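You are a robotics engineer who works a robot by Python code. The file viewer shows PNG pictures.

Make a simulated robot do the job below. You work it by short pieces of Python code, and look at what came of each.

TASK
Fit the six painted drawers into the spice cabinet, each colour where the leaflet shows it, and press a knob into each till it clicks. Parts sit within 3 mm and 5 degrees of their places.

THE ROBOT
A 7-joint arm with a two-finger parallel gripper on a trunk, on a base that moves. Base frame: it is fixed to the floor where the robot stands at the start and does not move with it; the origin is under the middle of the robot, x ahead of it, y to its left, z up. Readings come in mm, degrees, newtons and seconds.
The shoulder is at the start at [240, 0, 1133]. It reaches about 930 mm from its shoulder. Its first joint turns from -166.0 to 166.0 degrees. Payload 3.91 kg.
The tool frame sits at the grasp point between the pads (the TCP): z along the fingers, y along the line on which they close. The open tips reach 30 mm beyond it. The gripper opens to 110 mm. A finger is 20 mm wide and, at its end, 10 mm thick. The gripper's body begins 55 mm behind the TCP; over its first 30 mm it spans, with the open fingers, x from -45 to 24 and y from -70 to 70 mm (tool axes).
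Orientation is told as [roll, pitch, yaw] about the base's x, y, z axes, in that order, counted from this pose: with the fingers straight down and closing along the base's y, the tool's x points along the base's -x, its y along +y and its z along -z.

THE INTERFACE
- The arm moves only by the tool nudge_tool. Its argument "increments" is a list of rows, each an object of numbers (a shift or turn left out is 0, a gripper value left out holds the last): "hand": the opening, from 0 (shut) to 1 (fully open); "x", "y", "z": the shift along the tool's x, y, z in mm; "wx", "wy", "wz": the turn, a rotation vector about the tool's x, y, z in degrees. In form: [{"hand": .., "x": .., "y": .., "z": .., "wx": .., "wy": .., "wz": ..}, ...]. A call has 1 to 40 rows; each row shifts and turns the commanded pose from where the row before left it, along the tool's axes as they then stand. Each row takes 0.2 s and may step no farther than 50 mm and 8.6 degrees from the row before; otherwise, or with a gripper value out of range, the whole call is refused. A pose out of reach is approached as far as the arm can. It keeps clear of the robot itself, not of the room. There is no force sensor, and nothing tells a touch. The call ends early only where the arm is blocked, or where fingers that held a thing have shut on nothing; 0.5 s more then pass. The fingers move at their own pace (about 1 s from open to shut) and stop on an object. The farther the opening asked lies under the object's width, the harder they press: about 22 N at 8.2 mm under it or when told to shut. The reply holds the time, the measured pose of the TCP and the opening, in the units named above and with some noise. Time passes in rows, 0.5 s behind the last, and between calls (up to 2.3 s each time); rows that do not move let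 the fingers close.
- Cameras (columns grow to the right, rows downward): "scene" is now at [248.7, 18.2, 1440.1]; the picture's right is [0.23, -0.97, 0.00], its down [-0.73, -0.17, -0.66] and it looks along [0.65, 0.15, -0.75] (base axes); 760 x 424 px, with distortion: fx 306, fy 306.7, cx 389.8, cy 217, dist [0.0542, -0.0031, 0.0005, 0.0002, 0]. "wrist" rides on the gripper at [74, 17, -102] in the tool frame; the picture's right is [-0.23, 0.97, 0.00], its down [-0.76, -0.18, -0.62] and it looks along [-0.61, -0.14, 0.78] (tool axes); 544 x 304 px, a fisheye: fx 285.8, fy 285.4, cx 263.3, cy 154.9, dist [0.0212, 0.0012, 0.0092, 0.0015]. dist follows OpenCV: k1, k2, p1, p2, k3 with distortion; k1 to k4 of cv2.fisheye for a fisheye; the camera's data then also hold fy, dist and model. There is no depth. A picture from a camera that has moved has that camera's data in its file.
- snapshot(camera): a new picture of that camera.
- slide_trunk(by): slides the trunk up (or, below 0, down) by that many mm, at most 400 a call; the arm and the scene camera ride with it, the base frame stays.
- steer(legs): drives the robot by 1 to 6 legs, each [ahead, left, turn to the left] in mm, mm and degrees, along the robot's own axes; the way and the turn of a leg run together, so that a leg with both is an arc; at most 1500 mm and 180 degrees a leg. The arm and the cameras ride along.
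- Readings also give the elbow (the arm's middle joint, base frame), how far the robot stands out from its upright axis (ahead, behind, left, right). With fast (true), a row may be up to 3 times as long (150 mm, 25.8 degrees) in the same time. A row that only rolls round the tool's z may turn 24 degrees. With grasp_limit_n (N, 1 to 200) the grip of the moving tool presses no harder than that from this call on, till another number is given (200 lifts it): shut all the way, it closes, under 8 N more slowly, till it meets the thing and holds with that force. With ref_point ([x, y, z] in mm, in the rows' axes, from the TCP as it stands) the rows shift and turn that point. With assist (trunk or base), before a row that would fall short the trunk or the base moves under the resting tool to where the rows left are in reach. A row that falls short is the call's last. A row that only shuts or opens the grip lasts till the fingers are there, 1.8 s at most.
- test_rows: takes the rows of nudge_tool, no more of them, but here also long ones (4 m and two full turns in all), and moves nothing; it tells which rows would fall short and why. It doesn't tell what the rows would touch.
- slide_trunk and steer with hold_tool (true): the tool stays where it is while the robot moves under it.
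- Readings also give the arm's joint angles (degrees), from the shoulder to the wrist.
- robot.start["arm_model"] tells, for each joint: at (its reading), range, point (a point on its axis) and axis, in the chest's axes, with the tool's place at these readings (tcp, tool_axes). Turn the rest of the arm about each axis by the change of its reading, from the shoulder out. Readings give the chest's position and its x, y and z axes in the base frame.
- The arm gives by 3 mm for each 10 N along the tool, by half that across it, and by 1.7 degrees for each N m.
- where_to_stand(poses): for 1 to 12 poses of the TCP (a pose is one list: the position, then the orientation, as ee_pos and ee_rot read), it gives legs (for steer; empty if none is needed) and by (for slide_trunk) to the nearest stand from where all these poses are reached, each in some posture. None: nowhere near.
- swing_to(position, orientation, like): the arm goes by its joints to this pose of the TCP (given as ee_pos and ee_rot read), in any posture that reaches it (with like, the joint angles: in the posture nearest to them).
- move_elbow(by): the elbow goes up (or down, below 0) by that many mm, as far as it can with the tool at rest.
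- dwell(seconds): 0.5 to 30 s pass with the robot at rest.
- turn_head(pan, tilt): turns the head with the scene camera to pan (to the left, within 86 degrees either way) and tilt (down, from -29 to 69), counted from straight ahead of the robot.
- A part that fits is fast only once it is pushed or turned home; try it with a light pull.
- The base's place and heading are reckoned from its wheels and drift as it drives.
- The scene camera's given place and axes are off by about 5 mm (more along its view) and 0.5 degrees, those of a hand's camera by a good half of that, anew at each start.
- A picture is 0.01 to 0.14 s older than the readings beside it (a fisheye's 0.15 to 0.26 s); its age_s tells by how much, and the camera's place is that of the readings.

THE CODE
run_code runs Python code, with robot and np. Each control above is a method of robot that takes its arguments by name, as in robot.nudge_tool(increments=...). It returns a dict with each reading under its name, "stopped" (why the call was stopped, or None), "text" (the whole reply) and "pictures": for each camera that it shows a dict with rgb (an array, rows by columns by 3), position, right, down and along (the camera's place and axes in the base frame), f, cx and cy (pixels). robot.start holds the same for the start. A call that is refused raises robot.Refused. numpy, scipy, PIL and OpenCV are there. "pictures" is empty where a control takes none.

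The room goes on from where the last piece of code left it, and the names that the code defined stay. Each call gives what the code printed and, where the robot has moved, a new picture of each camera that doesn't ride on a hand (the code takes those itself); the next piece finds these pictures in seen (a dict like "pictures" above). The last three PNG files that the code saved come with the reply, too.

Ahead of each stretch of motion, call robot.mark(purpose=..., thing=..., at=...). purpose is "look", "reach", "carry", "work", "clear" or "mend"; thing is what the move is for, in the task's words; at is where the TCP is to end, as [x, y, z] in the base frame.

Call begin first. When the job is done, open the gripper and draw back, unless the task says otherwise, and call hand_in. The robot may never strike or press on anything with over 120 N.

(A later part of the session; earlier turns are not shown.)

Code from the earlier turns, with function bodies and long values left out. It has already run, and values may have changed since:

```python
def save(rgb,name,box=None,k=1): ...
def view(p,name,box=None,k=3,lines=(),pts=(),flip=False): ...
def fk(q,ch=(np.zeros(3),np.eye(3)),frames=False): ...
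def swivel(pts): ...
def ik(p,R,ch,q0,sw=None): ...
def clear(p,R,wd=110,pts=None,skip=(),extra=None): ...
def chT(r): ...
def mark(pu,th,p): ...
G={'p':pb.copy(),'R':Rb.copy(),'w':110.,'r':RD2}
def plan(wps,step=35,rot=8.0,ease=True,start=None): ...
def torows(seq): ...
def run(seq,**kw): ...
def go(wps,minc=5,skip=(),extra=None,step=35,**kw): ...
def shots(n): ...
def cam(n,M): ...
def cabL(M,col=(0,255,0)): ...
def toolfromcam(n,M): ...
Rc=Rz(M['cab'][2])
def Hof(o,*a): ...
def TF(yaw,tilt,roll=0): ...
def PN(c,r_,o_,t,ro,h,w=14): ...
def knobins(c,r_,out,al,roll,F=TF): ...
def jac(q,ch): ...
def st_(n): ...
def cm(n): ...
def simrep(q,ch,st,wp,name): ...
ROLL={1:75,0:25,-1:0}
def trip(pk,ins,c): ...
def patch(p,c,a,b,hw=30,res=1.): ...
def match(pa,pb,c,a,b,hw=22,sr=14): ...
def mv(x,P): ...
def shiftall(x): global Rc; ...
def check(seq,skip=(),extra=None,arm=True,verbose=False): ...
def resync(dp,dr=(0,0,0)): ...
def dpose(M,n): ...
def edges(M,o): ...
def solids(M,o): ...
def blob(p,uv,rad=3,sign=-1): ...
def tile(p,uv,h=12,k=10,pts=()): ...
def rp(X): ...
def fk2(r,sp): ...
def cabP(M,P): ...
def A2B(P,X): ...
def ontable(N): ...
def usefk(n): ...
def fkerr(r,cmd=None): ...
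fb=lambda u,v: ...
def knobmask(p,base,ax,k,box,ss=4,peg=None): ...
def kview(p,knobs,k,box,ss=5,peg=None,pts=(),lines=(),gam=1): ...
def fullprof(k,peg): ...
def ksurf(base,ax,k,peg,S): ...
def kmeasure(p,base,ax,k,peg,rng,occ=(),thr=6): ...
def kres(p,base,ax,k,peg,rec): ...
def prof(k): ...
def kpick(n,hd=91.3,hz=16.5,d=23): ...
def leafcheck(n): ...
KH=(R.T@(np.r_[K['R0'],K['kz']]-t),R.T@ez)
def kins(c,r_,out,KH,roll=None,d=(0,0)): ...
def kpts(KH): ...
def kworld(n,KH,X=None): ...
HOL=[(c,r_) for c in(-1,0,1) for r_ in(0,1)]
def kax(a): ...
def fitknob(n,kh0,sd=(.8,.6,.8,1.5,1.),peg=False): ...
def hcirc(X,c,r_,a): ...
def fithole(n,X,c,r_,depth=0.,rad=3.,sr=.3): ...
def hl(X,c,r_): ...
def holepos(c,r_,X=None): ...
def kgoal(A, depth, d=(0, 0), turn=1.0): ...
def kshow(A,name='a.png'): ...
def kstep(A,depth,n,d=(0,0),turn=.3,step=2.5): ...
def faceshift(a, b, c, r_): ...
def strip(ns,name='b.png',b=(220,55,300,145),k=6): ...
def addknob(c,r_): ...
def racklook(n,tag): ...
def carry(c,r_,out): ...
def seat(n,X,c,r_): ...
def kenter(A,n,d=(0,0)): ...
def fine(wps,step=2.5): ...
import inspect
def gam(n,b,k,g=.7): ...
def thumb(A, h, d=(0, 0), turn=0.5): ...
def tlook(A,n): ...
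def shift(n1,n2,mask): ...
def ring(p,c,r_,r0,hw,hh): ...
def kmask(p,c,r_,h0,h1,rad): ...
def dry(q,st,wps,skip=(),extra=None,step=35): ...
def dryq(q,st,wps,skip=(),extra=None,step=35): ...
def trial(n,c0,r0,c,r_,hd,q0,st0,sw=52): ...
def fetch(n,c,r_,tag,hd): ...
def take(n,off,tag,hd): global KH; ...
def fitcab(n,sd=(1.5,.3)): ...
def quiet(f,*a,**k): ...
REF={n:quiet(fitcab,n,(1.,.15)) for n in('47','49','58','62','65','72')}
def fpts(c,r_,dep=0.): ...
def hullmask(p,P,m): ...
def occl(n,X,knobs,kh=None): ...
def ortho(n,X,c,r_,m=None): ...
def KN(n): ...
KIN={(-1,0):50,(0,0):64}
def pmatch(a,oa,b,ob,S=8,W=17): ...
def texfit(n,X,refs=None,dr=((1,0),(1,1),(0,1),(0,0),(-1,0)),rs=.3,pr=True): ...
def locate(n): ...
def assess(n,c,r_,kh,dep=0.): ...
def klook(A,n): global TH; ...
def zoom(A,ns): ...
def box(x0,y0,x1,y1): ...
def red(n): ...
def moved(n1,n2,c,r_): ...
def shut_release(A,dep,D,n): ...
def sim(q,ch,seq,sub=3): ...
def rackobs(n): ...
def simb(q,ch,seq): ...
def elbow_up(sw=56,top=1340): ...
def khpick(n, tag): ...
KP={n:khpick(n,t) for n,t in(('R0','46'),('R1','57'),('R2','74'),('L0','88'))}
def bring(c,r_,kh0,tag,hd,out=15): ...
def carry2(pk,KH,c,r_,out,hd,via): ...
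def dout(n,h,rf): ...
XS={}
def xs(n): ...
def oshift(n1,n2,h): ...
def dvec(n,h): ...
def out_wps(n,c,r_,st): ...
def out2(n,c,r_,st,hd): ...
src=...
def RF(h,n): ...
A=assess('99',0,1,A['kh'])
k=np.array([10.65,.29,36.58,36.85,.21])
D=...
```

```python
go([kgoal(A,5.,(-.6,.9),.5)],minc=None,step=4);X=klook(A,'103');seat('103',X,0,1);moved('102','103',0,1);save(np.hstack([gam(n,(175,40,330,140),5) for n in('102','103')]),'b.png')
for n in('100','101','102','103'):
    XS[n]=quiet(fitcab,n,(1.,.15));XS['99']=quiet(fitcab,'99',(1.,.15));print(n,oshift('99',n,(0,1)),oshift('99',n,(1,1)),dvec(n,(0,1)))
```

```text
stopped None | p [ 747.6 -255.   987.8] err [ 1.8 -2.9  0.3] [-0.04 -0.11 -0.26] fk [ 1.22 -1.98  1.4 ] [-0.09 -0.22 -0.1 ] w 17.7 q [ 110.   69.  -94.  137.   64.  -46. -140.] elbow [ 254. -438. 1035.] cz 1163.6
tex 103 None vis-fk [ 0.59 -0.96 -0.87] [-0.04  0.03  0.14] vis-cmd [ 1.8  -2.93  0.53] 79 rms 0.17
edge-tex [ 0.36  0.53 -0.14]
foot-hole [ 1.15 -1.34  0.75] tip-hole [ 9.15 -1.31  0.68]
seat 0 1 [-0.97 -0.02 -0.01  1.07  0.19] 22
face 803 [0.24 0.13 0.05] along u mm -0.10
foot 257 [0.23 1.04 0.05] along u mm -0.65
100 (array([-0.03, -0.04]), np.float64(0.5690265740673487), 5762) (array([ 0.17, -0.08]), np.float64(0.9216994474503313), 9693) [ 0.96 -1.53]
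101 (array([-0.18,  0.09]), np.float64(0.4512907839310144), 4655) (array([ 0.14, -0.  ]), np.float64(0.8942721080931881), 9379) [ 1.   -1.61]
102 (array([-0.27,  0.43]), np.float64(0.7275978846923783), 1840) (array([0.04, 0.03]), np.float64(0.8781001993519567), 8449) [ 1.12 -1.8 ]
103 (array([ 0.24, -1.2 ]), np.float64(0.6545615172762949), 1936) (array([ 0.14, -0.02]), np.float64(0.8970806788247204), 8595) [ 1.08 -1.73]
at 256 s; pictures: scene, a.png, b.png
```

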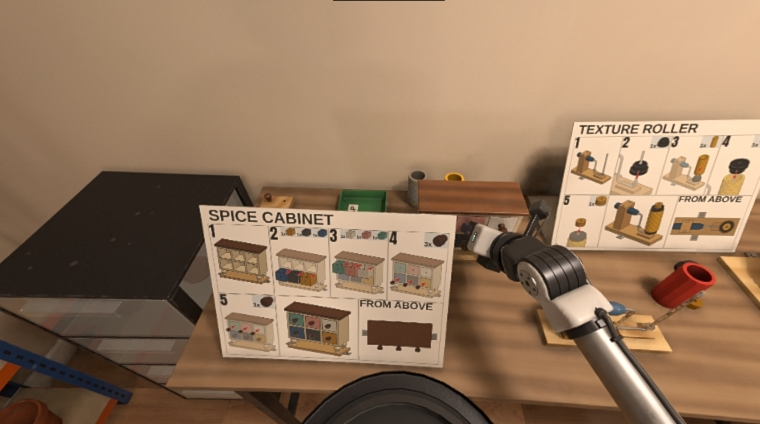

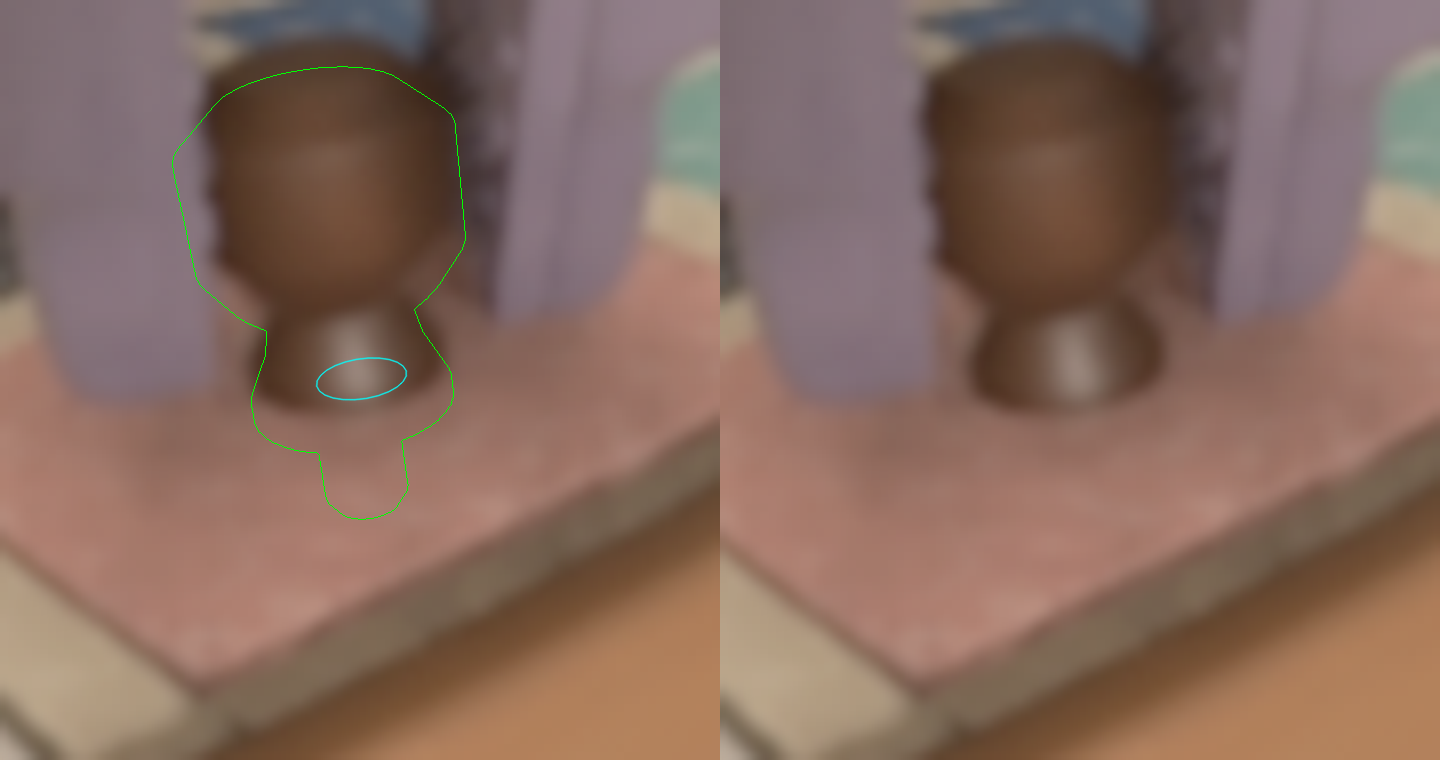

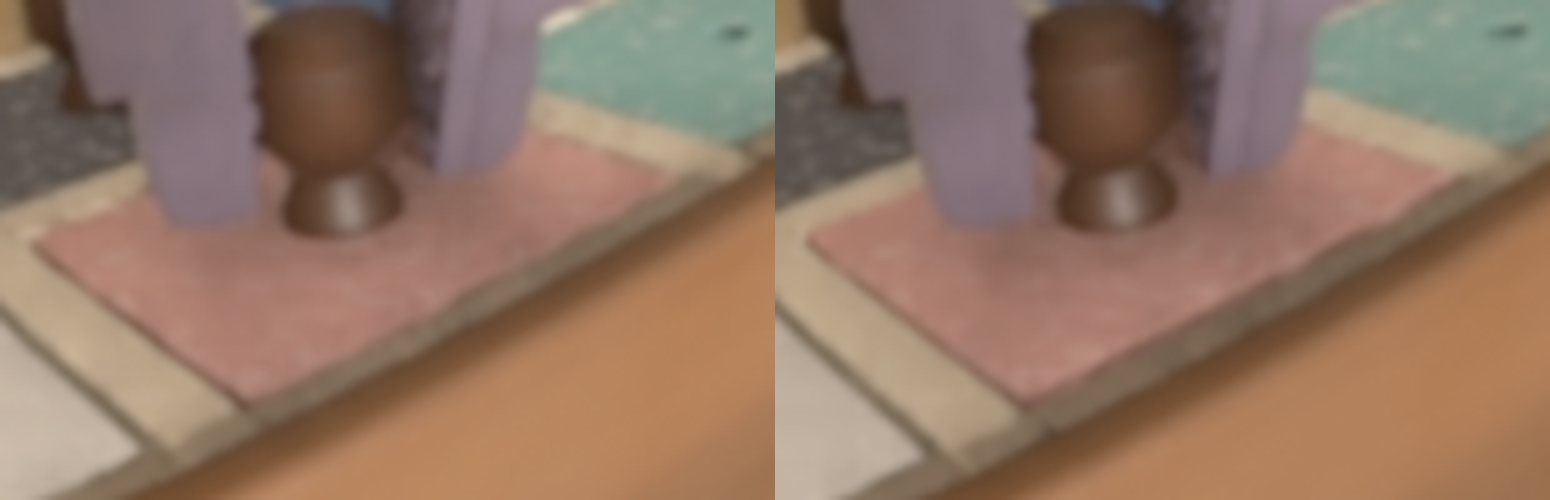

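```python
def shut_release(A,dep,D,n):
    go([kgoal(A,dep,D,.5)],minc=None,step=4);p,R=kgoal(A,dep-2.5,D,.5);mark('clear','knob',p);run([(p,R,30),(p,R,30)]);G['held']=0;addknob(A['c'],A['r'])
    X=klook(A,n);seat(n,X,A['c'],A['r']);return X
X=shut_release(A,10.8,(-1.,.9),'104')
rackobs('L2');ch=chT(G['r']);st0=(G['p'],G['R'],30.);q0=np.array(G['r']['joint angles']);PULL=.35
for hd in(50,56,62,68): trial('L2',0,1,1,1,hd,q0,st0)
```

```text
stopped None | p [ 748.8 -253.1  988. ] err [-2.9 -0.7  0.5] [-0.12  0.05 -0.01] fk [-2.88 -1.75  1.53] [-0.06  0.02 -0.08] w 17.7 q [ 109.   70.  -94.  137.   64.  -46. -139.] elbow [ 258. -439. 1037.] cz 1163.7
stopped None | p [ 749.6 -252.5  989. ] err [ 0.5 -0.1  1.5] [-0.07 -0.32  0.01] fk [ 0.94 -1.23  1.63] [-0.01 -0.43 -0.  ] w 30.0 q [ 109.   69.  -94.  137.   64.  -46. -140.] elbow [ 257. -437. 1032.] cz 1163.3
tex 104 None vis-fk [-0.27 -0.85 -1.2 ] [-0.09  0.09  0.05] vis-cmd [ 0.67 -2.07  0.43] 51 rms 0.12
edge-tex [ 0.52  0.21 -0.12]
foot-hole [ 3.36 -0.8   0.74] tip-hole [11.36 -0.76  0.69]
seat 0 1 [-0.32 -0.4  -0.23  1.1   1.45] 73
L2 50 
   22 [(21.8, 1, 'body', 'leaf'), (23.1, 0, 'fing', 'lid'), (23.8, 7, 'bump', 'leaf'), (25.0, 0, 'fing', 'kn-11')] q [ 36.  95. -83.  98.  92. -60.   8.] sw 90 elbow [ 643. -292. 1201.]
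   [  33.  124. -110.   98.  126.  -33.   -5.] 1353.0 8 [(24.3, 7, 'fing', 'table'), (34.9, 7, 'fore', 'leaf'), (57.1, 7, 'upper', 'leaf'), (61.6, 7, 'cam', 'rack')] q [   6.  103. -124.   81.   86.  -25.   35.] sw 56 elbow [ 689. -114. 1224.]
   33 [(0.8, 31, 'body', 'leaf'), (6.9, 30, 'bump', 'leaf'), (18.4, 29, 'fing', 'kn01'), (20.4, 29, 'held', 'lid')] q [ 118.   51. -100.  137.   83.  -44. -142.] sw 124 elbow [ 232. -370.  934.]
L2 56 
   22 [(21.9, 1, 'body', 'leaf'), (22.8, 0, 'fing', 'lid'), (23.8, 7, 'bump', 'leaf'), (24.8, 0, 'fing', 'kn-11')] q [ 36.  94. -83.  96.  96. -61.  -1.] sw 91 elbow [ 644. -291. 1196.]
   [  33.  123. -111.   96.  134.  -34.  -18.] 1350.0 8 [(24.3, 7, 'fing', 'table'), (39.9, 7, 'fore', 'leaf'), (61.9, 7, 'upper', 'leaf'), (65.7, 7, 'cam', 'rack')] q [   5.  104. -126.   79.  101.  -22.   17.] sw 53 elbow [ 688. -112. 1229.]
   33 [(0.8, 31, 'body', 'leaf'), (6.8, 30, 'bump', 'leaf'), (19.5, 29, 'fing', 'kn01'), (20.5, 32, 'fing', 'cab')] q [ 118.   52. -100.  137.   84.  -43. -142.] sw 124 elbow [ 232. -372.  936.]
L2 62 
   21 [(21.8, 1, 'body', 'leaf'), (23.0, 0, 'fing', 'lid'), (23.2, 7, 'bump', 'leaf'), (24.9, 0, 'fing', 'kn-11')] q [ 36.  94. -82.  94. 100. -62. -10.] sw 93 elbow [ 646. -289. 1191.]
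   [  32.  123. -112.   94.  142.  -37.  -30.] 1347.0 8 [(24.3, 7, 'fing', 'table'), (39.2, 7, 'fore', 'leaf'), (54.0, 7, 'upper', 'leaf'), (60.5, 5, 'body', 'wall')] q [   6.  102. -124.   77.  113.  -23.   -2.] sw 55 elbow [ 690. -117. 1221.]
   32 [(0.8, 30, 'body', 'leaf'), (6.9, 29, 'bump', 'leaf'), (18.6, 28, 'fing', 'kn01'), (20.5, 28, 'held', 'lid')] q [ 118.   53. -101.  137.   84.  -42. -142.] sw 123 elbow [ 232. -375.  939.]
L2 68 
   21 [(21.9, 1, 'body', 'leaf'), (22.8, 0, 'fing', 'lid'), (24.3, 7, 'bump', 'leaf'), (24.8, 0, 'fing', 'kn-11')] q [ 35.  93. -82.  91. 104. -64. -19.] sw 94 elbow [ 649. -284. 1187.]
   [  31.  122. -113.   91.  148.  -40.  -41.] 1343.0 8 [(24.3, 7, 'fing', 'table'), (34.6, 7, 'fore', 'leaf'), (41.2, 7, 'upper', 'leaf'), (55.2, 5, 'body', 'wall')] q [   7.  100. -122.   74.  122.  -26.  -17.] sw 58 elbow [ 692. -124. 1207.]
   31 [(0.8, 29, 'body', 'leaf'), (7.1, 28, 'bump', 'leaf'), (17.8, 27, 'fing', 'kn01'), (20.4, 27, 'held', 'lid')] q [ 118.   53. -101.  137.   84.  -42. -142.] sw 122 elbow [ 231. -378.  944.]
at 258 s; pictures: scene, a.png
```

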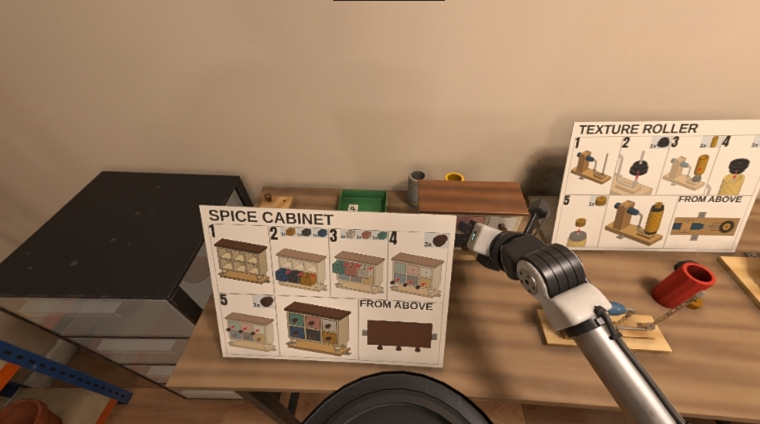

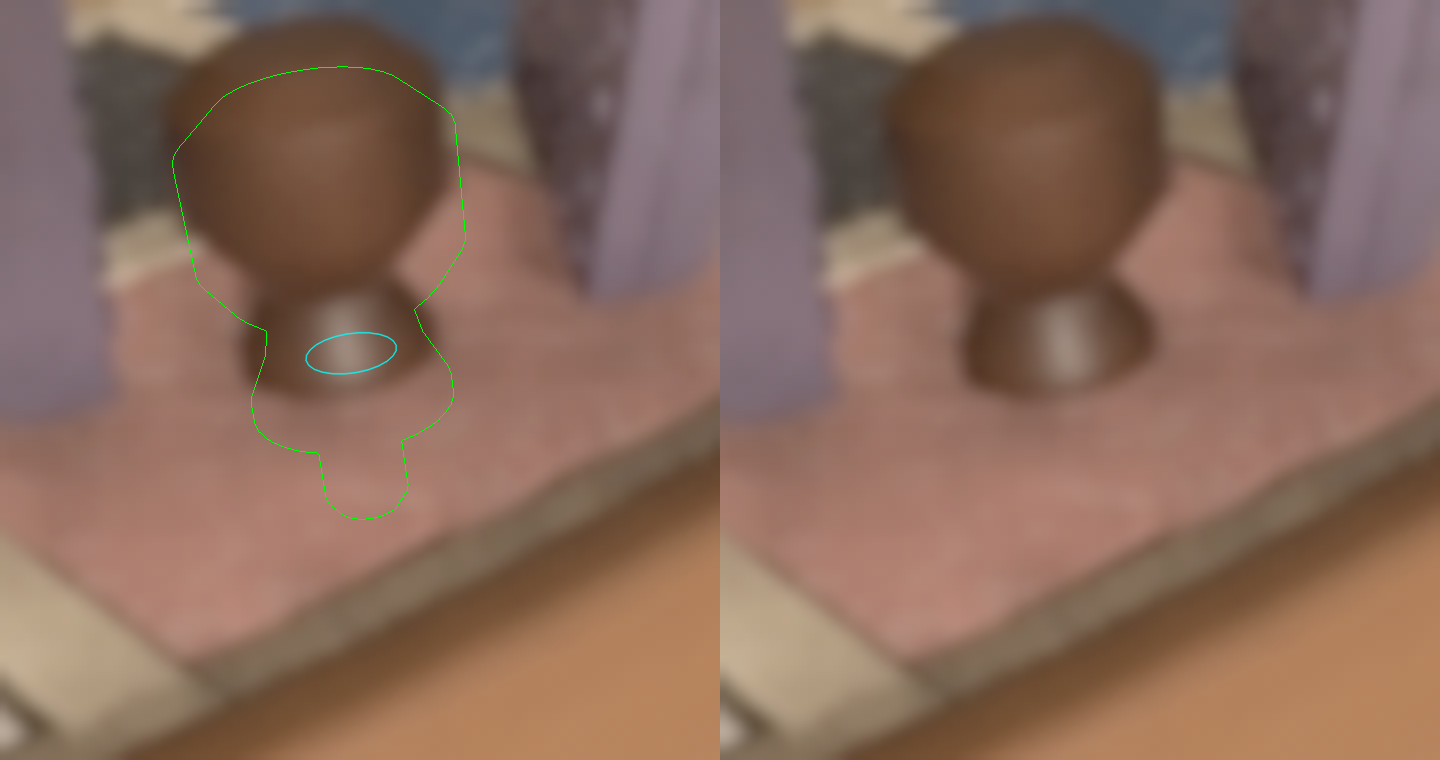

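```python
KHn=(np.array([10.59,0,36.55]),np.array([-.6157,0,-.788]));ex=np.array([KHn[0]-8*KHn[1],KHn[0]])
for roll in(60,70,75,80,85,90):
    ins=kins(1,1,13,KHn,roll);print(roll,ins[0].round(),clear(*ins,18,skip=[('fing','cab')])[:4])
    q=np.array([118,53,-101,137,84,-42,-142.])
    for sw in(125,110,95):
        q,_=ik(*ins,ch,q,sw);print('     ',sw,q.round(),fk(q,ch)[2][3].round())
```

```text
60 [ 732. -195.  981.] [(5.5, 'body', 'leaf'), (12.4, 'bump', 'leaf'), (21.6, 'fing', 'lid'), (26.6, 'fing', 'kn10')]
      125 [ 118.   51. -100.  136.   84.  -44. -142.] [ 235. -369.  932.]
      110 [ 115.   65. -104.  136.   88.  -30. -140.] [ 230. -416. 1001.]
      95 [ 111.   78. -108.  136.   94.  -16. -141.] [ 241. -448. 1077.]
70 [ 732. -196.  979.] [(15.5, 'body', 'leaf'), (17.7, 'bump', 'leaf'), (21.0, 'fing', 'lid'), (27.1, 'fing', 'kn10')]
      125 [ 120.   50. -103.  134.   94.  -40. -146.] [ 227. -361.  926.]
      110 [ 116.   63. -106.  134.  103.  -27. -150.] [ 224. -409.  993.]
      95 [ 112.   76. -111.  134.  123.  -14. -165.] [ 237. -444. 1067.]
75 [ 732. -197.  978.] [(20.3, 'bump', 'leaf'), (20.4, 'body', 'leaf'), (20.9, 'fing', 'lid'), (27.6, 'fing', 'kn10')]
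      125 [ 121.   50. -104.  132.   99.  -38. -148.] [ 224. -357.  924.]
      110 [ 117.   63. -108.  132.  111.  -25. -155.] [ 222. -406.  989.]
      95 [ 113.   73. -111.  132.  132.  -15. -172.] [ 233. -437. 1049.]
80 [ 732. -197.  976.] [(20.9, 'fing', 'lid'), (22.8, 'bump', 'leaf'), (25.5, 'body', 'leaf'), (28.2, 'fing', 'kn10')]
      125 [ 122.   49. -106.  131.  105.  -37. -151.] [ 221. -353.  921.]
      110 [ 117.   62. -109.  131.  120.  -24. -161.] [ 220. -403.  985.]
      95 [ 115.   69. -111.  131.  133.  -19. -172.] [ 226. -424. 1021.]
85 [ 732. -197.  975.] [(20.9, 'fing', 'lid'), (25.1, 'bump', 'leaf'), (28.8, 'fing', 'kn10'), (30.2, 'body', 'leaf')]
      125 [ 123.   49. -107.  130.  111.  -36. -153.] [ 219. -349.  918.]
      110 [ 118.   62. -110.  130.  129.  -24. -167.] [ 219. -400.  981.]
      95 [ 116.   64. -111.  130.  135.  -22. -172.] [ 222. -410.  996.]
90 [ 732. -197.  974.] [(21.1, 'fing', 'lid'), (27.0, 'bump', 'leaf'), (27.7, 'wj', 'handle'), (29.2, 'fing', 'kn10')]
      125 [ 124.   48. -109.  129.  117.  -35. -156.] [ 217. -346.  915.]
      110 [ 118.   60. -112.  129.  137.  -24. -172.] [ 218. -396.  974.]
      95 [ 118.   60. -112.  129.  137.  -24. -172.] [ 218. -396.  974.]
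at 258 s; pictures: none, as the robot has not moved
```

```python
ROLL[1]=75;ins=kins(1,1,13,KHn,d=(1.5,.4));s0=(np.array([724,-294,1070.]),TF(-12,35,25),18);res=[]
import itertools
for u,v,z,ro,ti in itertools.product((716,722),(-265,-250),(1005,1018),(55,68),(46,51)):
    wp=[((u,v,z),TF(0,ti,ro)),(ins[0]+[-4,-14,8],ins[1]),(*ins,None,10)];seq=plan(wp,12,4,start=s0)
    res.append((min(clear(p,R,18,None,[('held','cab')],ex)[0] for p,R,_ in seq),u,v,z,ro,ti))
res.sort(reverse=True);print(*res[:5],sep='\n')
PULL=.3;off=fetch('L2',0,1,'105',58);leafcheck('105')
```

```text
((12.6, 'fing', 'kn01'), 716, -250, 1018, 68, 46)
((11.2, 'fing', 'kn01'), 716, -250, 1005, 68, 46)
((10.9, 'fing', 'kn01'), 716, -250, 1018, 68, 51)
((10.7, 'fing', 'kn01'), 716, -250, 1018, 55, 46)
((10.6, 'fing', 'kn01'), 716, -250, 1005, 55, 46)
22 rows; clearance [(21.9, 1, 'body', 'leaf'), (22.8, 0, 'fing', 'lid'), (24.4, 7, 'bump', 'leaf'), (24.7, 0, 'fing', 'kn-11'), (28.4, 0, 'fing', 'kn00')] q [ 36.  94. -83.  95.  98. -61.  -4.] sw 91
stopped None | p [ 906.1  108.1 1076.3] err [ 0.9 -1.9  1.3] [-0.22  0.01  0.04] fk [ 1.04 -1.46  0.35] [-0.15  0.11  0.05] w 30.0 q [ 36.  93. -81.  95.  96. -63.  -4.] elbow [ 644. -289. 1184.] cz 1163.8
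stopped None | p [ 906.5  108.  1076.4] err [ 1.2 -2.   1.4] [-0.16 -0.1  -0.02] fk [ 0.81 -1.37  0.35] [-0.16 -0.03  0.1 ] w 30.0 q [  34.  121. -108.   95.  132.  -37.  -19.] elbow [ 614. -255. 1336.] cz 1162.7
swivel 55.79591767034577
8 rows; clearance [(27.2, 7, 'fing', 'rack'), (43.7, 7, 'fing', 'table'), (48.3, 7, 'fore', 'leaf'), (72.8, 7, 'body', 'wall'), (75.9, 7, 'cam', 'tray')] q [   9.  106. -124.   83.  104.  -22.   12.] sw 53
stopped None | p [924.1 244.8 913.6] err [ 2.  -1.7  0.1] [-0.21 -0.15  0.12] fk [ 1.41 -0.95 -0.12] [-0.22 -0.19  0.07] w 30.0 q [  10.  104. -121.   83.  100.  -25.   14.] elbow [ 686. -142. 1234.] cz 1162.8
vis-cmd [ 1.34 -1.42  0.85] vis-fk [-0.07 -0.47  0.96] [68]
leaflet shift [(np.float64(-0.2), np.float64(0.1)), (np.float64(-0.3), np.float64(0.0)), (np.float64(-0.2), np.float64(0.1))]
at 266 s; pictures: scene, a.png
```

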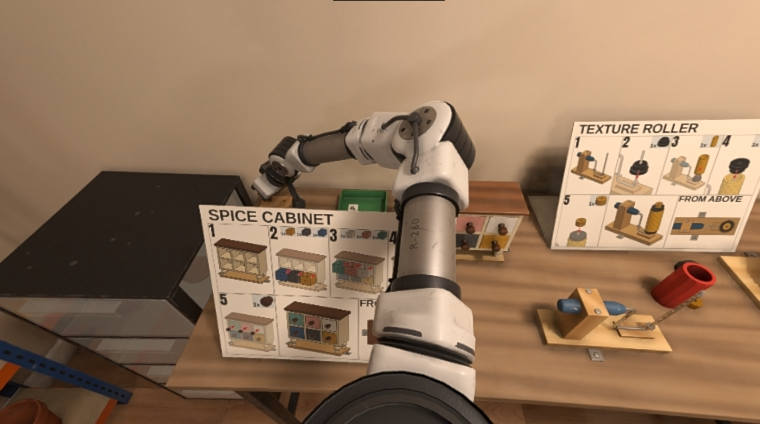

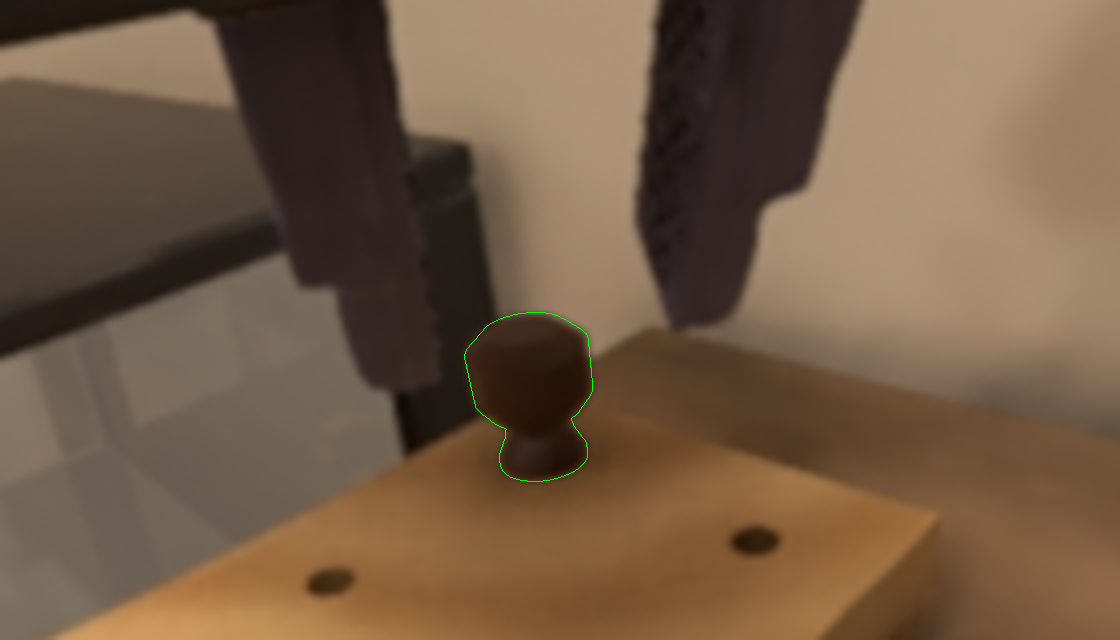

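```python
kh0=take('L2',off,'106',58);KP['L2']=khpick('L2','106');res=[]
for u,v,z,ro,ti,o in itertools.product((712,718),(-262,-248),(1012,1024),(60,70),(46,),([-4,-6,10],[-6,-10,14],[-3,-8,16],[-7,-12,8])):
    wp=[((u,v,z),TF(0,ti,ro)),(ins[0]+o,ins[1]),(*ins,None,10)];seq=plan(wp,12,4,start=s0)
    res.append((min(clear(p,R,18,None,[('held','cab')],ex)[0] for p,R,_ in seq),u,v,z,ro,ti,o))
res.sort(reverse=True);print(*res[:5],sep='\n')
_,u,v,z,ro,ti,o=res[0];ins=kins(1,1,13,KH,d=(1.5,.4))
wp=carry2((G['p'],G['R']),KH,1,1,13,58)[:5]+[((u,v,z),TF(0,ti,ro)),(ins[0]+o,ins[1],None,22),(*ins,None,8)]
seq=plan(wp);print(robot.test_rows(increments=torows(seq))['text']);check(seq,[('held','rack'),('held','table'),('fing','rack'),('held','cab')],ex)
```

```text
3 rows; clearance [(23.4, 2, 'fing', 'table'), (29.8, 2, 'fore', 'leaf'), (40.6, 2, 'upper', 'leaf'), (65.4, 2, 'cam', 'table'), (65.8, 2, 'body', 'wall')] q [   8.  100. -120.   79.   98.  -26.   13.] sw 60
stopped None | p [930.8 258.8 893.8] err [ 1.7 -2.4  0.6] [-0.21 -0.15  0.12] fk [ 1.54 -1.39  1.04] [-0.25 -0.24  0.02] w 30.0 q [   8.  100. -121.   79.   99.  -25.   13.] elbow [ 688. -126. 1212.] cz 1162.8
stopped None | p [930.8 258.8 893.9] err [ 1.7 -2.4  0.7] [-0.25 -0.22  0.05] fk [ 0.69 -0.99  0.76] [-0.25 -0.19  0.11] w 17.5 q [   8.  100. -121.   79.   99.  -25.   13.] elbow [ 688. -126. 1212.] cz 1162.8
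(array([10.59,  0.  , 36.55]), array([-0.62,  0.  , -0.79])) fk [ 0.69 -0.99  0.76]
L2 z 893.98 893.9 893.22 xy-K [-0.97  0.84] 34 [10.32  0.66 36.62 37.89 -0.3 ]
((18.5, 'fing', 'cab'), 712, -248, 1024, 70, 46, [-7, -12, 8])
((17.9, 'held', 'lid'), 712, -248, 1024, 60, 46, [-4, -6, 10])
((17.4, 'held', 'lid'), 712, -248, 1024, 60, 46, [-6, -10, 14])
((17.2, 'held', 'lid'), 712, -248, 1024, 70, 46, [-4, -6, 10])
((16.8, 'held', 'lid'), 712, -248, 1024, 70, 46, [-6, -10, 14])
every row is in reach
35 rows; clearance [(18.5, 34, 'fing', 'cab'), (18.9, 34, 'bump', 'leaf'), (19.1, 30, 'fing', 'kn01'), (19.1, 34, 'body', 'leaf'), (20.1, 30, 'held', 'lid')] q [ 124.   42. -102.  132.   94.  -46. -146.] sw 134
at 268 s; pictures: scene
```

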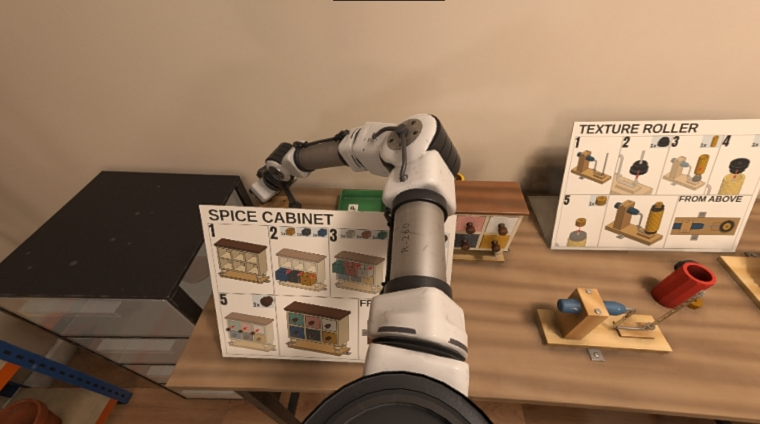

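```python
mark('carry','knob',kins(1,1,0,KH)[0]);run(seq+[seq[-1]]);shots('107');usefk('107');leafcheck('107')
REF2=quiet(locate,'86');REF['86']=REF2
def RF(h,n):
    k=int(n);base=['47','49','58','62','65','72']
    if h==(0,0) and k>=70: return ['72']
    if h==(0,0): return ['47','49','58']
    if h==(-1,0): return ['58','62','65','72'] if k>=55 else ['47']
    return base
kh=fitknob('107',kh0,sd=(.6,.6,.6,.6,1.))['kh'];A=assess('107',1,1,kh);kshow(A);view(cam('w107',A['X']),'b.png',(0,0,544,260),2.5,cabL(A['X']),[holepos(*h) for h in HOL],flip=True)
r=G['r'];pts=fk(np.array(r['joint angles']),chT(r))[2];print(swivel(pts),clear(G['p'],G['R'],18,pts)[:8])
```

```text
stopped None | p [ 733.  -195.9  979.1] err [ 1.1 -0.9  1.1] [-0.2  -0.13  0.03] fk [ 0.9  -1.28  0.62] [-0.23 -0.15  0.01] w 17.5 q [ 130.   23.  -99.  132.   86.  -66. -147.] elbow [ 277. -233.  829.] cz 1163.2
leaflet shift [(np.float64(-0.1), np.float64(0.1)), (np.float64(-0.1), np.float64(0.0)), (np.float64(-0.1), np.float64(0.1))]
rms 0.71 69
  kh [ 9.72  0.42 37.45 37.04 -0.11] +- [0.16 0.05 0.28 0.46 0.31]
tex 107 None vis-fk [-1.47 -2.29 -1.17] [-0.18 -0.01  0.1 ] vis-cmd [-0.56 -3.57 -0.55] 71 rms 0.19
edge-tex [-1.85 -2.28  0.98]
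hole [-0.    0.13  0.11  3.01] tip-hole [-5.5  -0.89 -1.01] foot-hole [-13.5   -1.03  -0.98] axis deg [-1.02  0.22]
155.04705630591036 [(18.5, 'fing', 'cab'), (18.9, 'bump', 'leaf'), (19.1, 'body', 'leaf'), (20.6, 'fing', 'lid'), (28.0, 'fing', 'kn10'), (33.8, 'fing', 'kn01'), (37.4, 'cam', 'kn-11'), (40.8, 'wr', 'leaf')]
at 276 s; pictures: scene, a.png, b.png
```

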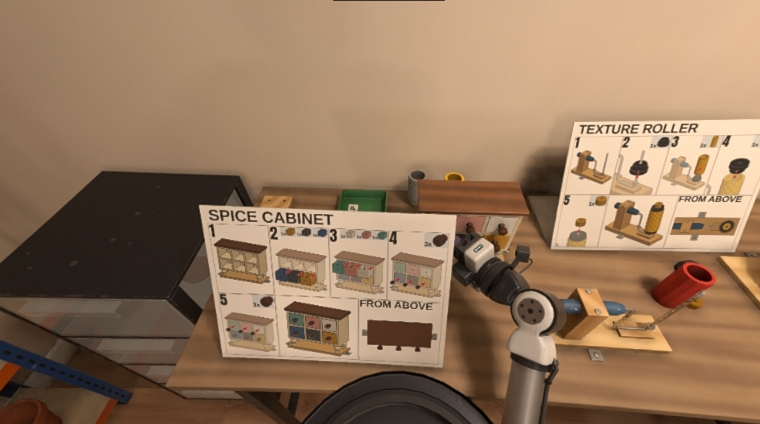

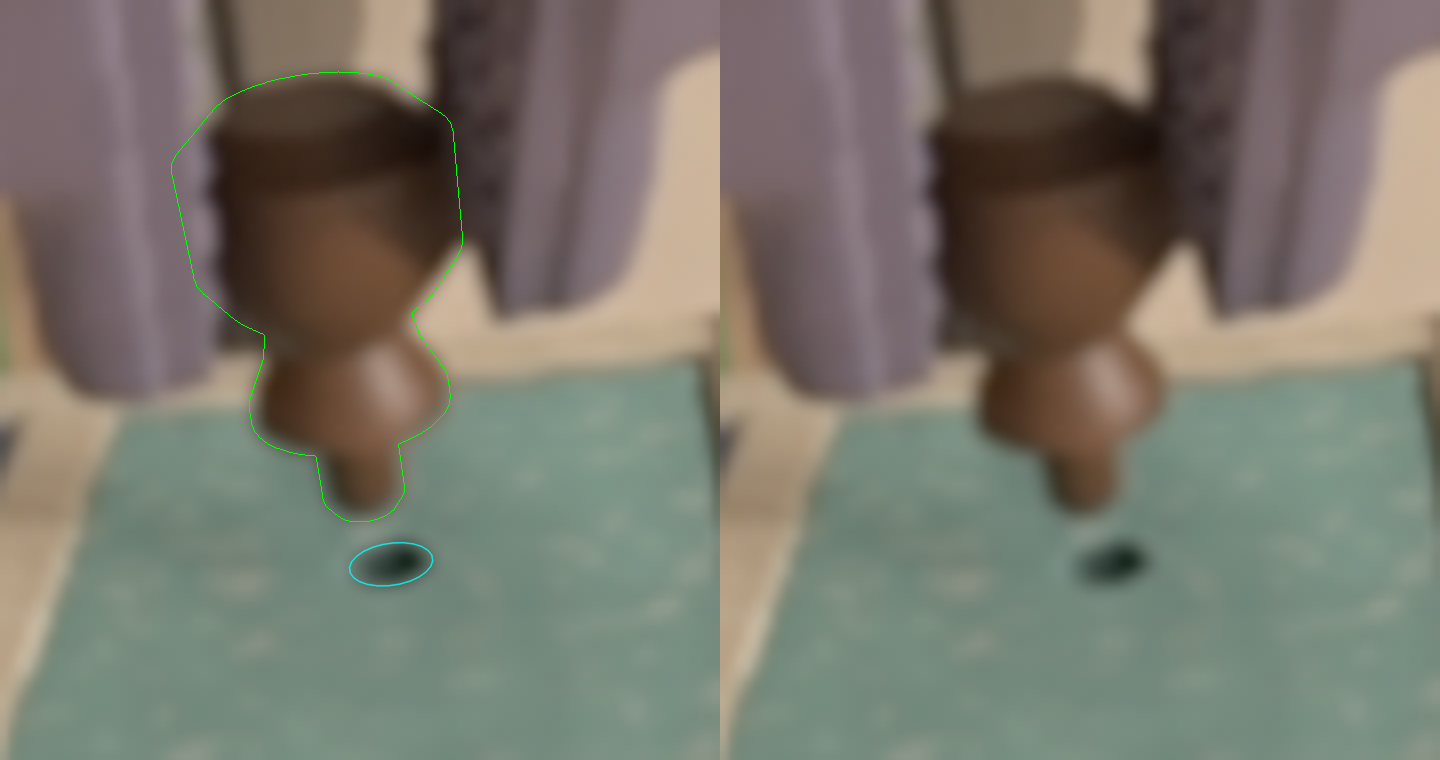

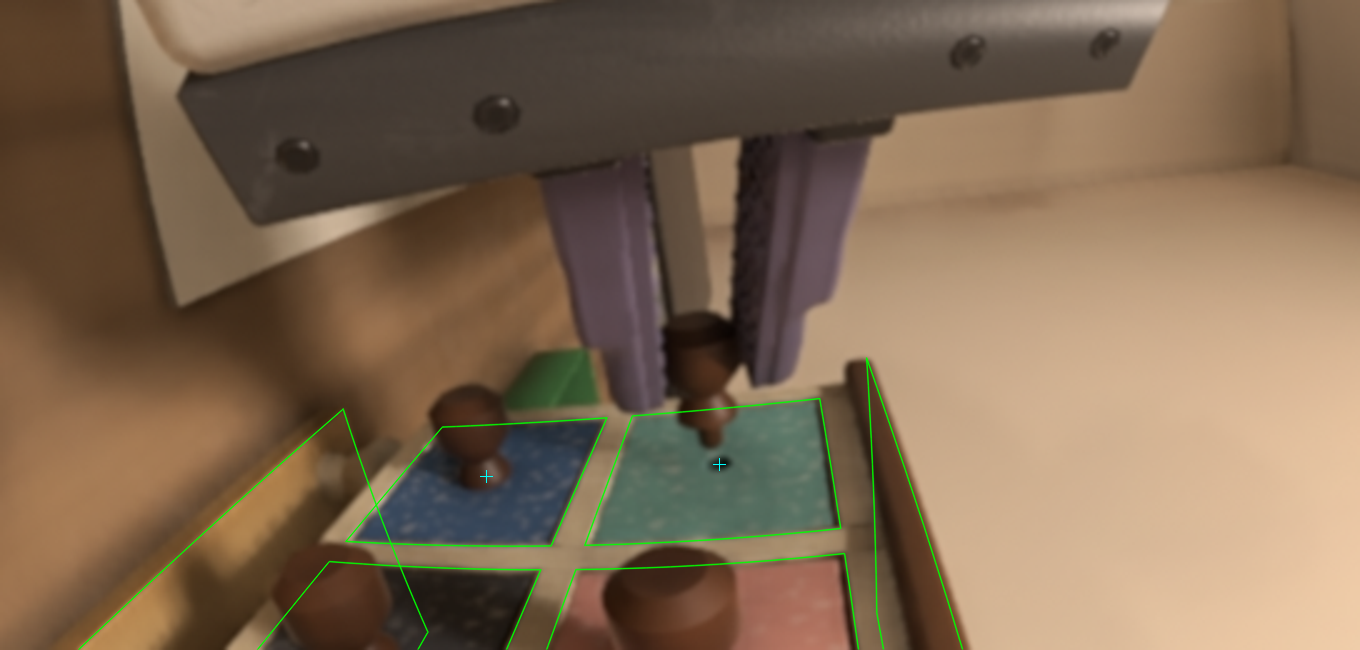

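```python
KIN[(1,1)]=110
D=np.array([-1.15,-.1]);fine([kgoal(A,-1.2,D,.5)]);X=klook(A,'108');zoom(A,['107','108'])
```

```text
stopped None | p [ 735.7 -196.3  978.1] err [-0.4 -1.5 -0.8] [-0.21 -0.15  0.06] fk [ 0.41 -0.67  0.17] [-0.26  0.03  0.13] w 17.4 q [ 129.   22.  -98.  132.   85.  -65. -146.] elbow [ 280. -234.  833.] cz 1163.2
tex 108 None vis-fk [-0.31 -2.66 -1.41] [-0.05  0.07  0.15] vis-cmd [ 0.09 -3.34 -1.24] 42 rms 0.19
edge-tex [0.12 0.2  1.42]
foot-hole [-8.58 -0.92 -0.84] tip-hole [-0.58 -0.83 -0.88]
at 277 s; pictures: scene, a.png, b.png
```

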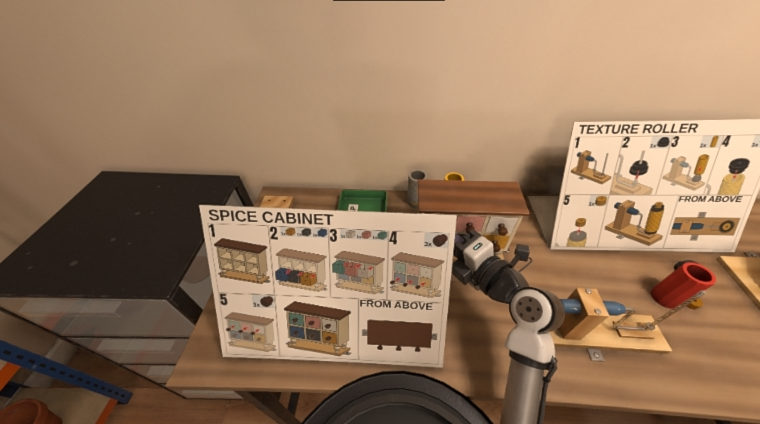

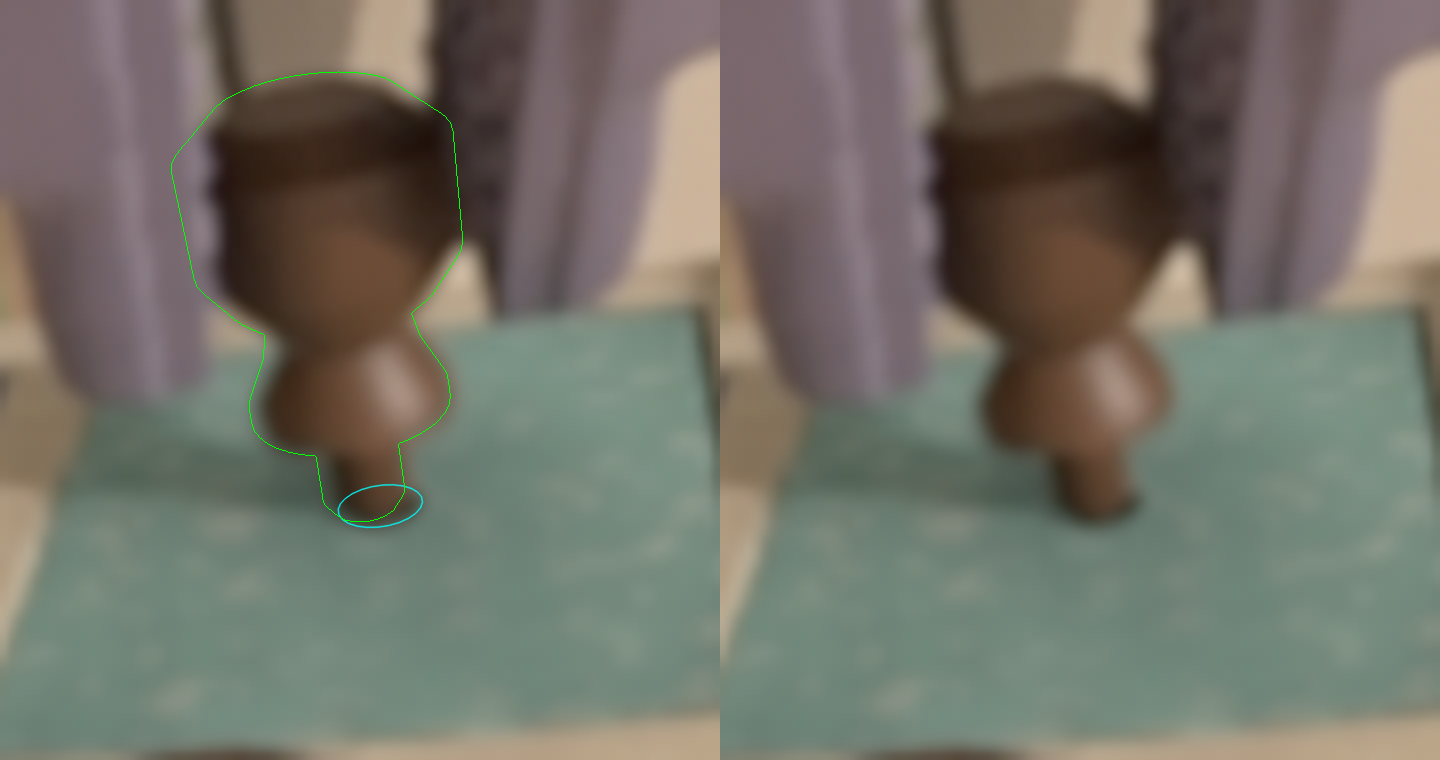

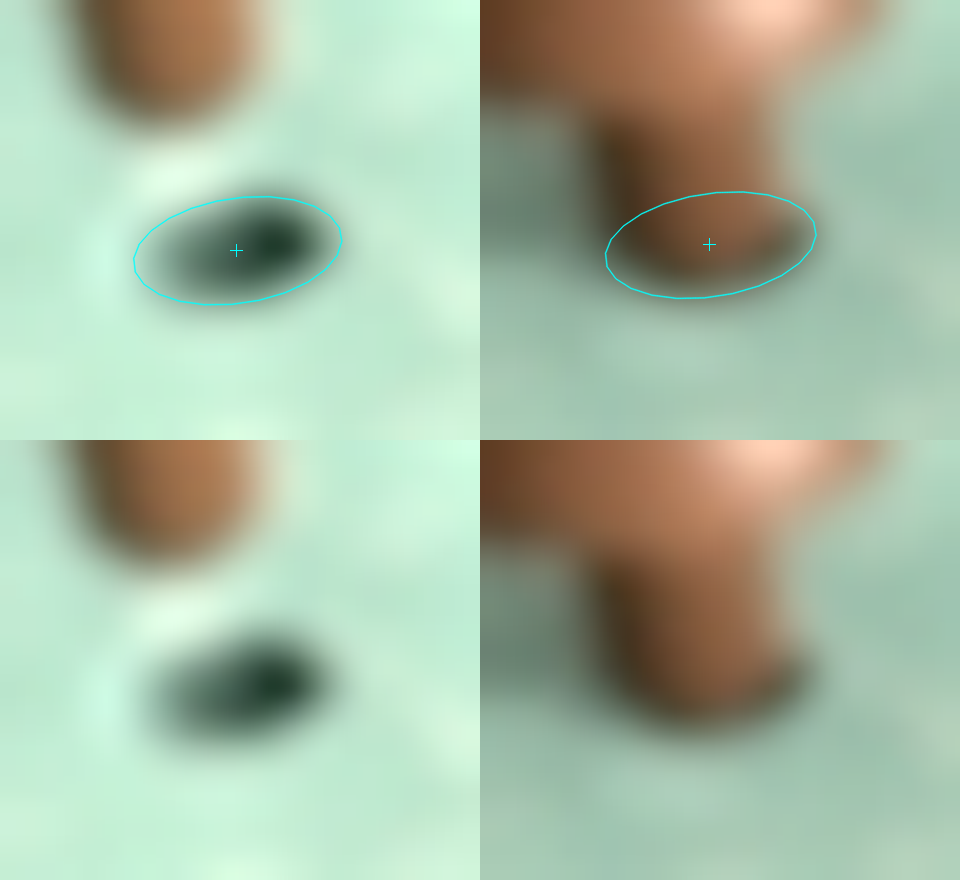

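```python
D=np.array([-1.2,.35]);mark('work','knob',kgoal(A,8,D,.5)[0]);go([kgoal(A,3.2,D,.5)],minc=None,step=2);X=klook(A,'109');zoom(A,['108','109'])
if TH[0]>1.1:
    D=np.array([-.6,.1]);go([kgoal(A,13,D,.5)],minc=None,step=2.5);X=klook(A,'110');seat('110',X,1,1)
```

```text
stopped None | p [ 738.  -196.4  979.7] err [-2.4 -1.7  0.4] [-0.39  0.21  0.38] fk [-1.81 -1.45  0.4 ] [-0.39  0.16  0.3 ] w 17.4 q [ 127.   22.  -97.  132.   85.  -66. -146.] elbow [ 281. -237.  828.] cz 1163.2
tex 109 None vis-fk [ 0.46 -1.19 -1.88] [0.12 0.03 0.24] vis-cmd [-1.35 -2.64 -1.48] 39 rms 0.25
edge-tex [-2.02 -2.56  1.58]
foot-hole [-5.71 -0.03 -0.75] tip-hole [ 2.29  0.11 -0.82]
stopped None | p [ 745.6 -196.4  980.8] err [-4.6 -2.4  1.7] [-0.4   0.07  0.4 ] fk [-4.91 -3.07  1.76] [-0.38 -0.1   0.25] w 17.5 q [ 125.   22.  -95.  131.   84.  -66. -146.] elbow [ 288. -237.  828.] cz 1164.0
tex 110 None vis-fk [-0.85 -2.38 -1.92] [0.02 0.   0.23] vis-cmd [-5.76 -5.45 -0.16] 33 rms 0.16
edge-tex [0.31 0.59 0.96]
foot-hole [-0.35 -2.16  0.43] tip-hole [ 7.65 -2.03  0.4 ]
seat 1 1 [-0.24 -0.06  0.01  1.09  0.46] 31
at 280 s; pictures: scene, b.png, a.png
```

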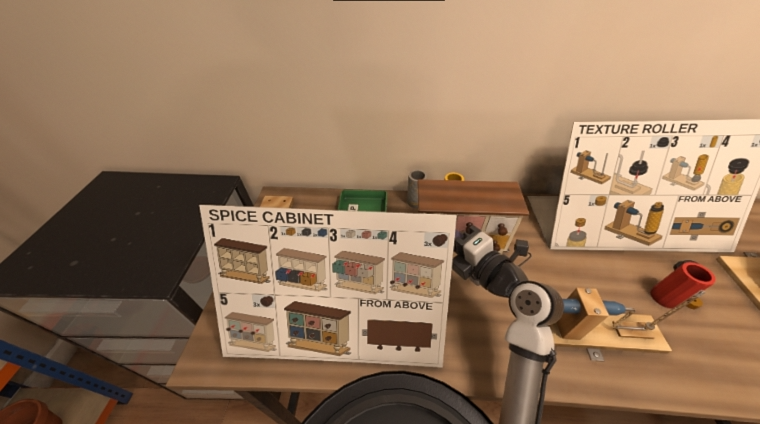

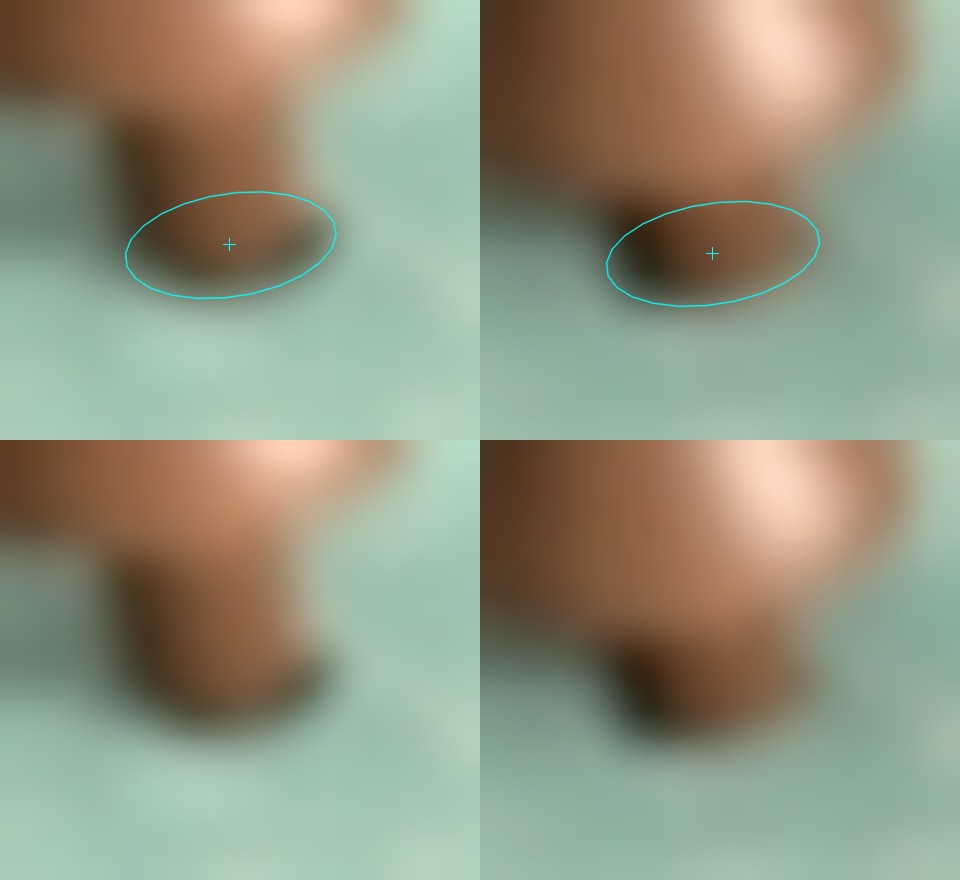

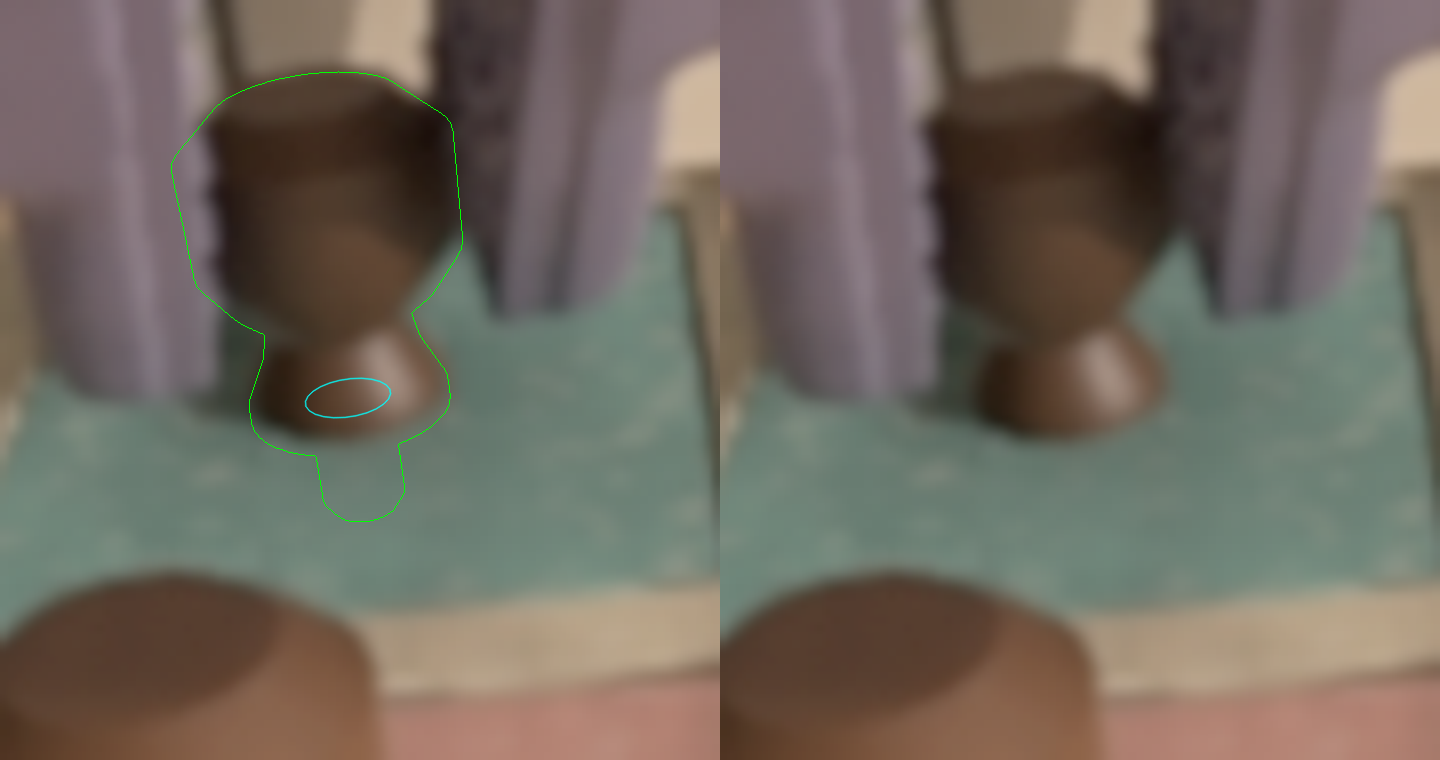

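```python
go([kgoal(A,4.7,(-1.9,.7),.5)],minc=None,step=4);X=klook(A,'111');seat('111',X,1,1);moved('110','111',1,1);save(np.hstack([gam(n,(175,40,330,140),5) for n in('110','111')]),'b.png')
print(shift('110','111',box(222,75,262,88)),shift('110','111',box(250,88,276,100)),shift('110','111',box(218,52,250,64)))
```

```text
stopped None | p [ 743.6 -196.2  979.3] err [ 1.7 -0.8 -0.4] [-0.31 -0.35 -0.22] fk [ 0.71 -0.7   0.17] [-0.29 -0.34 -0.1 ] w 17.4 q [ 127.   22.  -97.  132.   84.  -65. -146.] elbow [ 282. -236.  827.] cz 1163.8
tex 111 None vis-fk [ 1.02 -3.   -1.44] [-0.02  0.2   0.14] vis-cmd [ 1.73 -3.71 -1.28] 39 rms 0.16
edge-tex [-1.42 -1.75  0.82]
foot-hole [-0.98 -2.24  0.01] tip-hole [ 7.02 -2.19 -0.  ]
seat 1 1 [-1.55 -0.05 -0.25 -0.33 -0.36] 32
face 828 [0.34 1.34 0.01] along u mm -0.87
foot 245 [0.31 1.5  0.02] along u mm -0.96
[0.49 1.2  0.01] [0.29 1.42 0.03] [ 1.4  -1.72 -0.01]
at 281 s; pictures: scene, a.png, b.png
```

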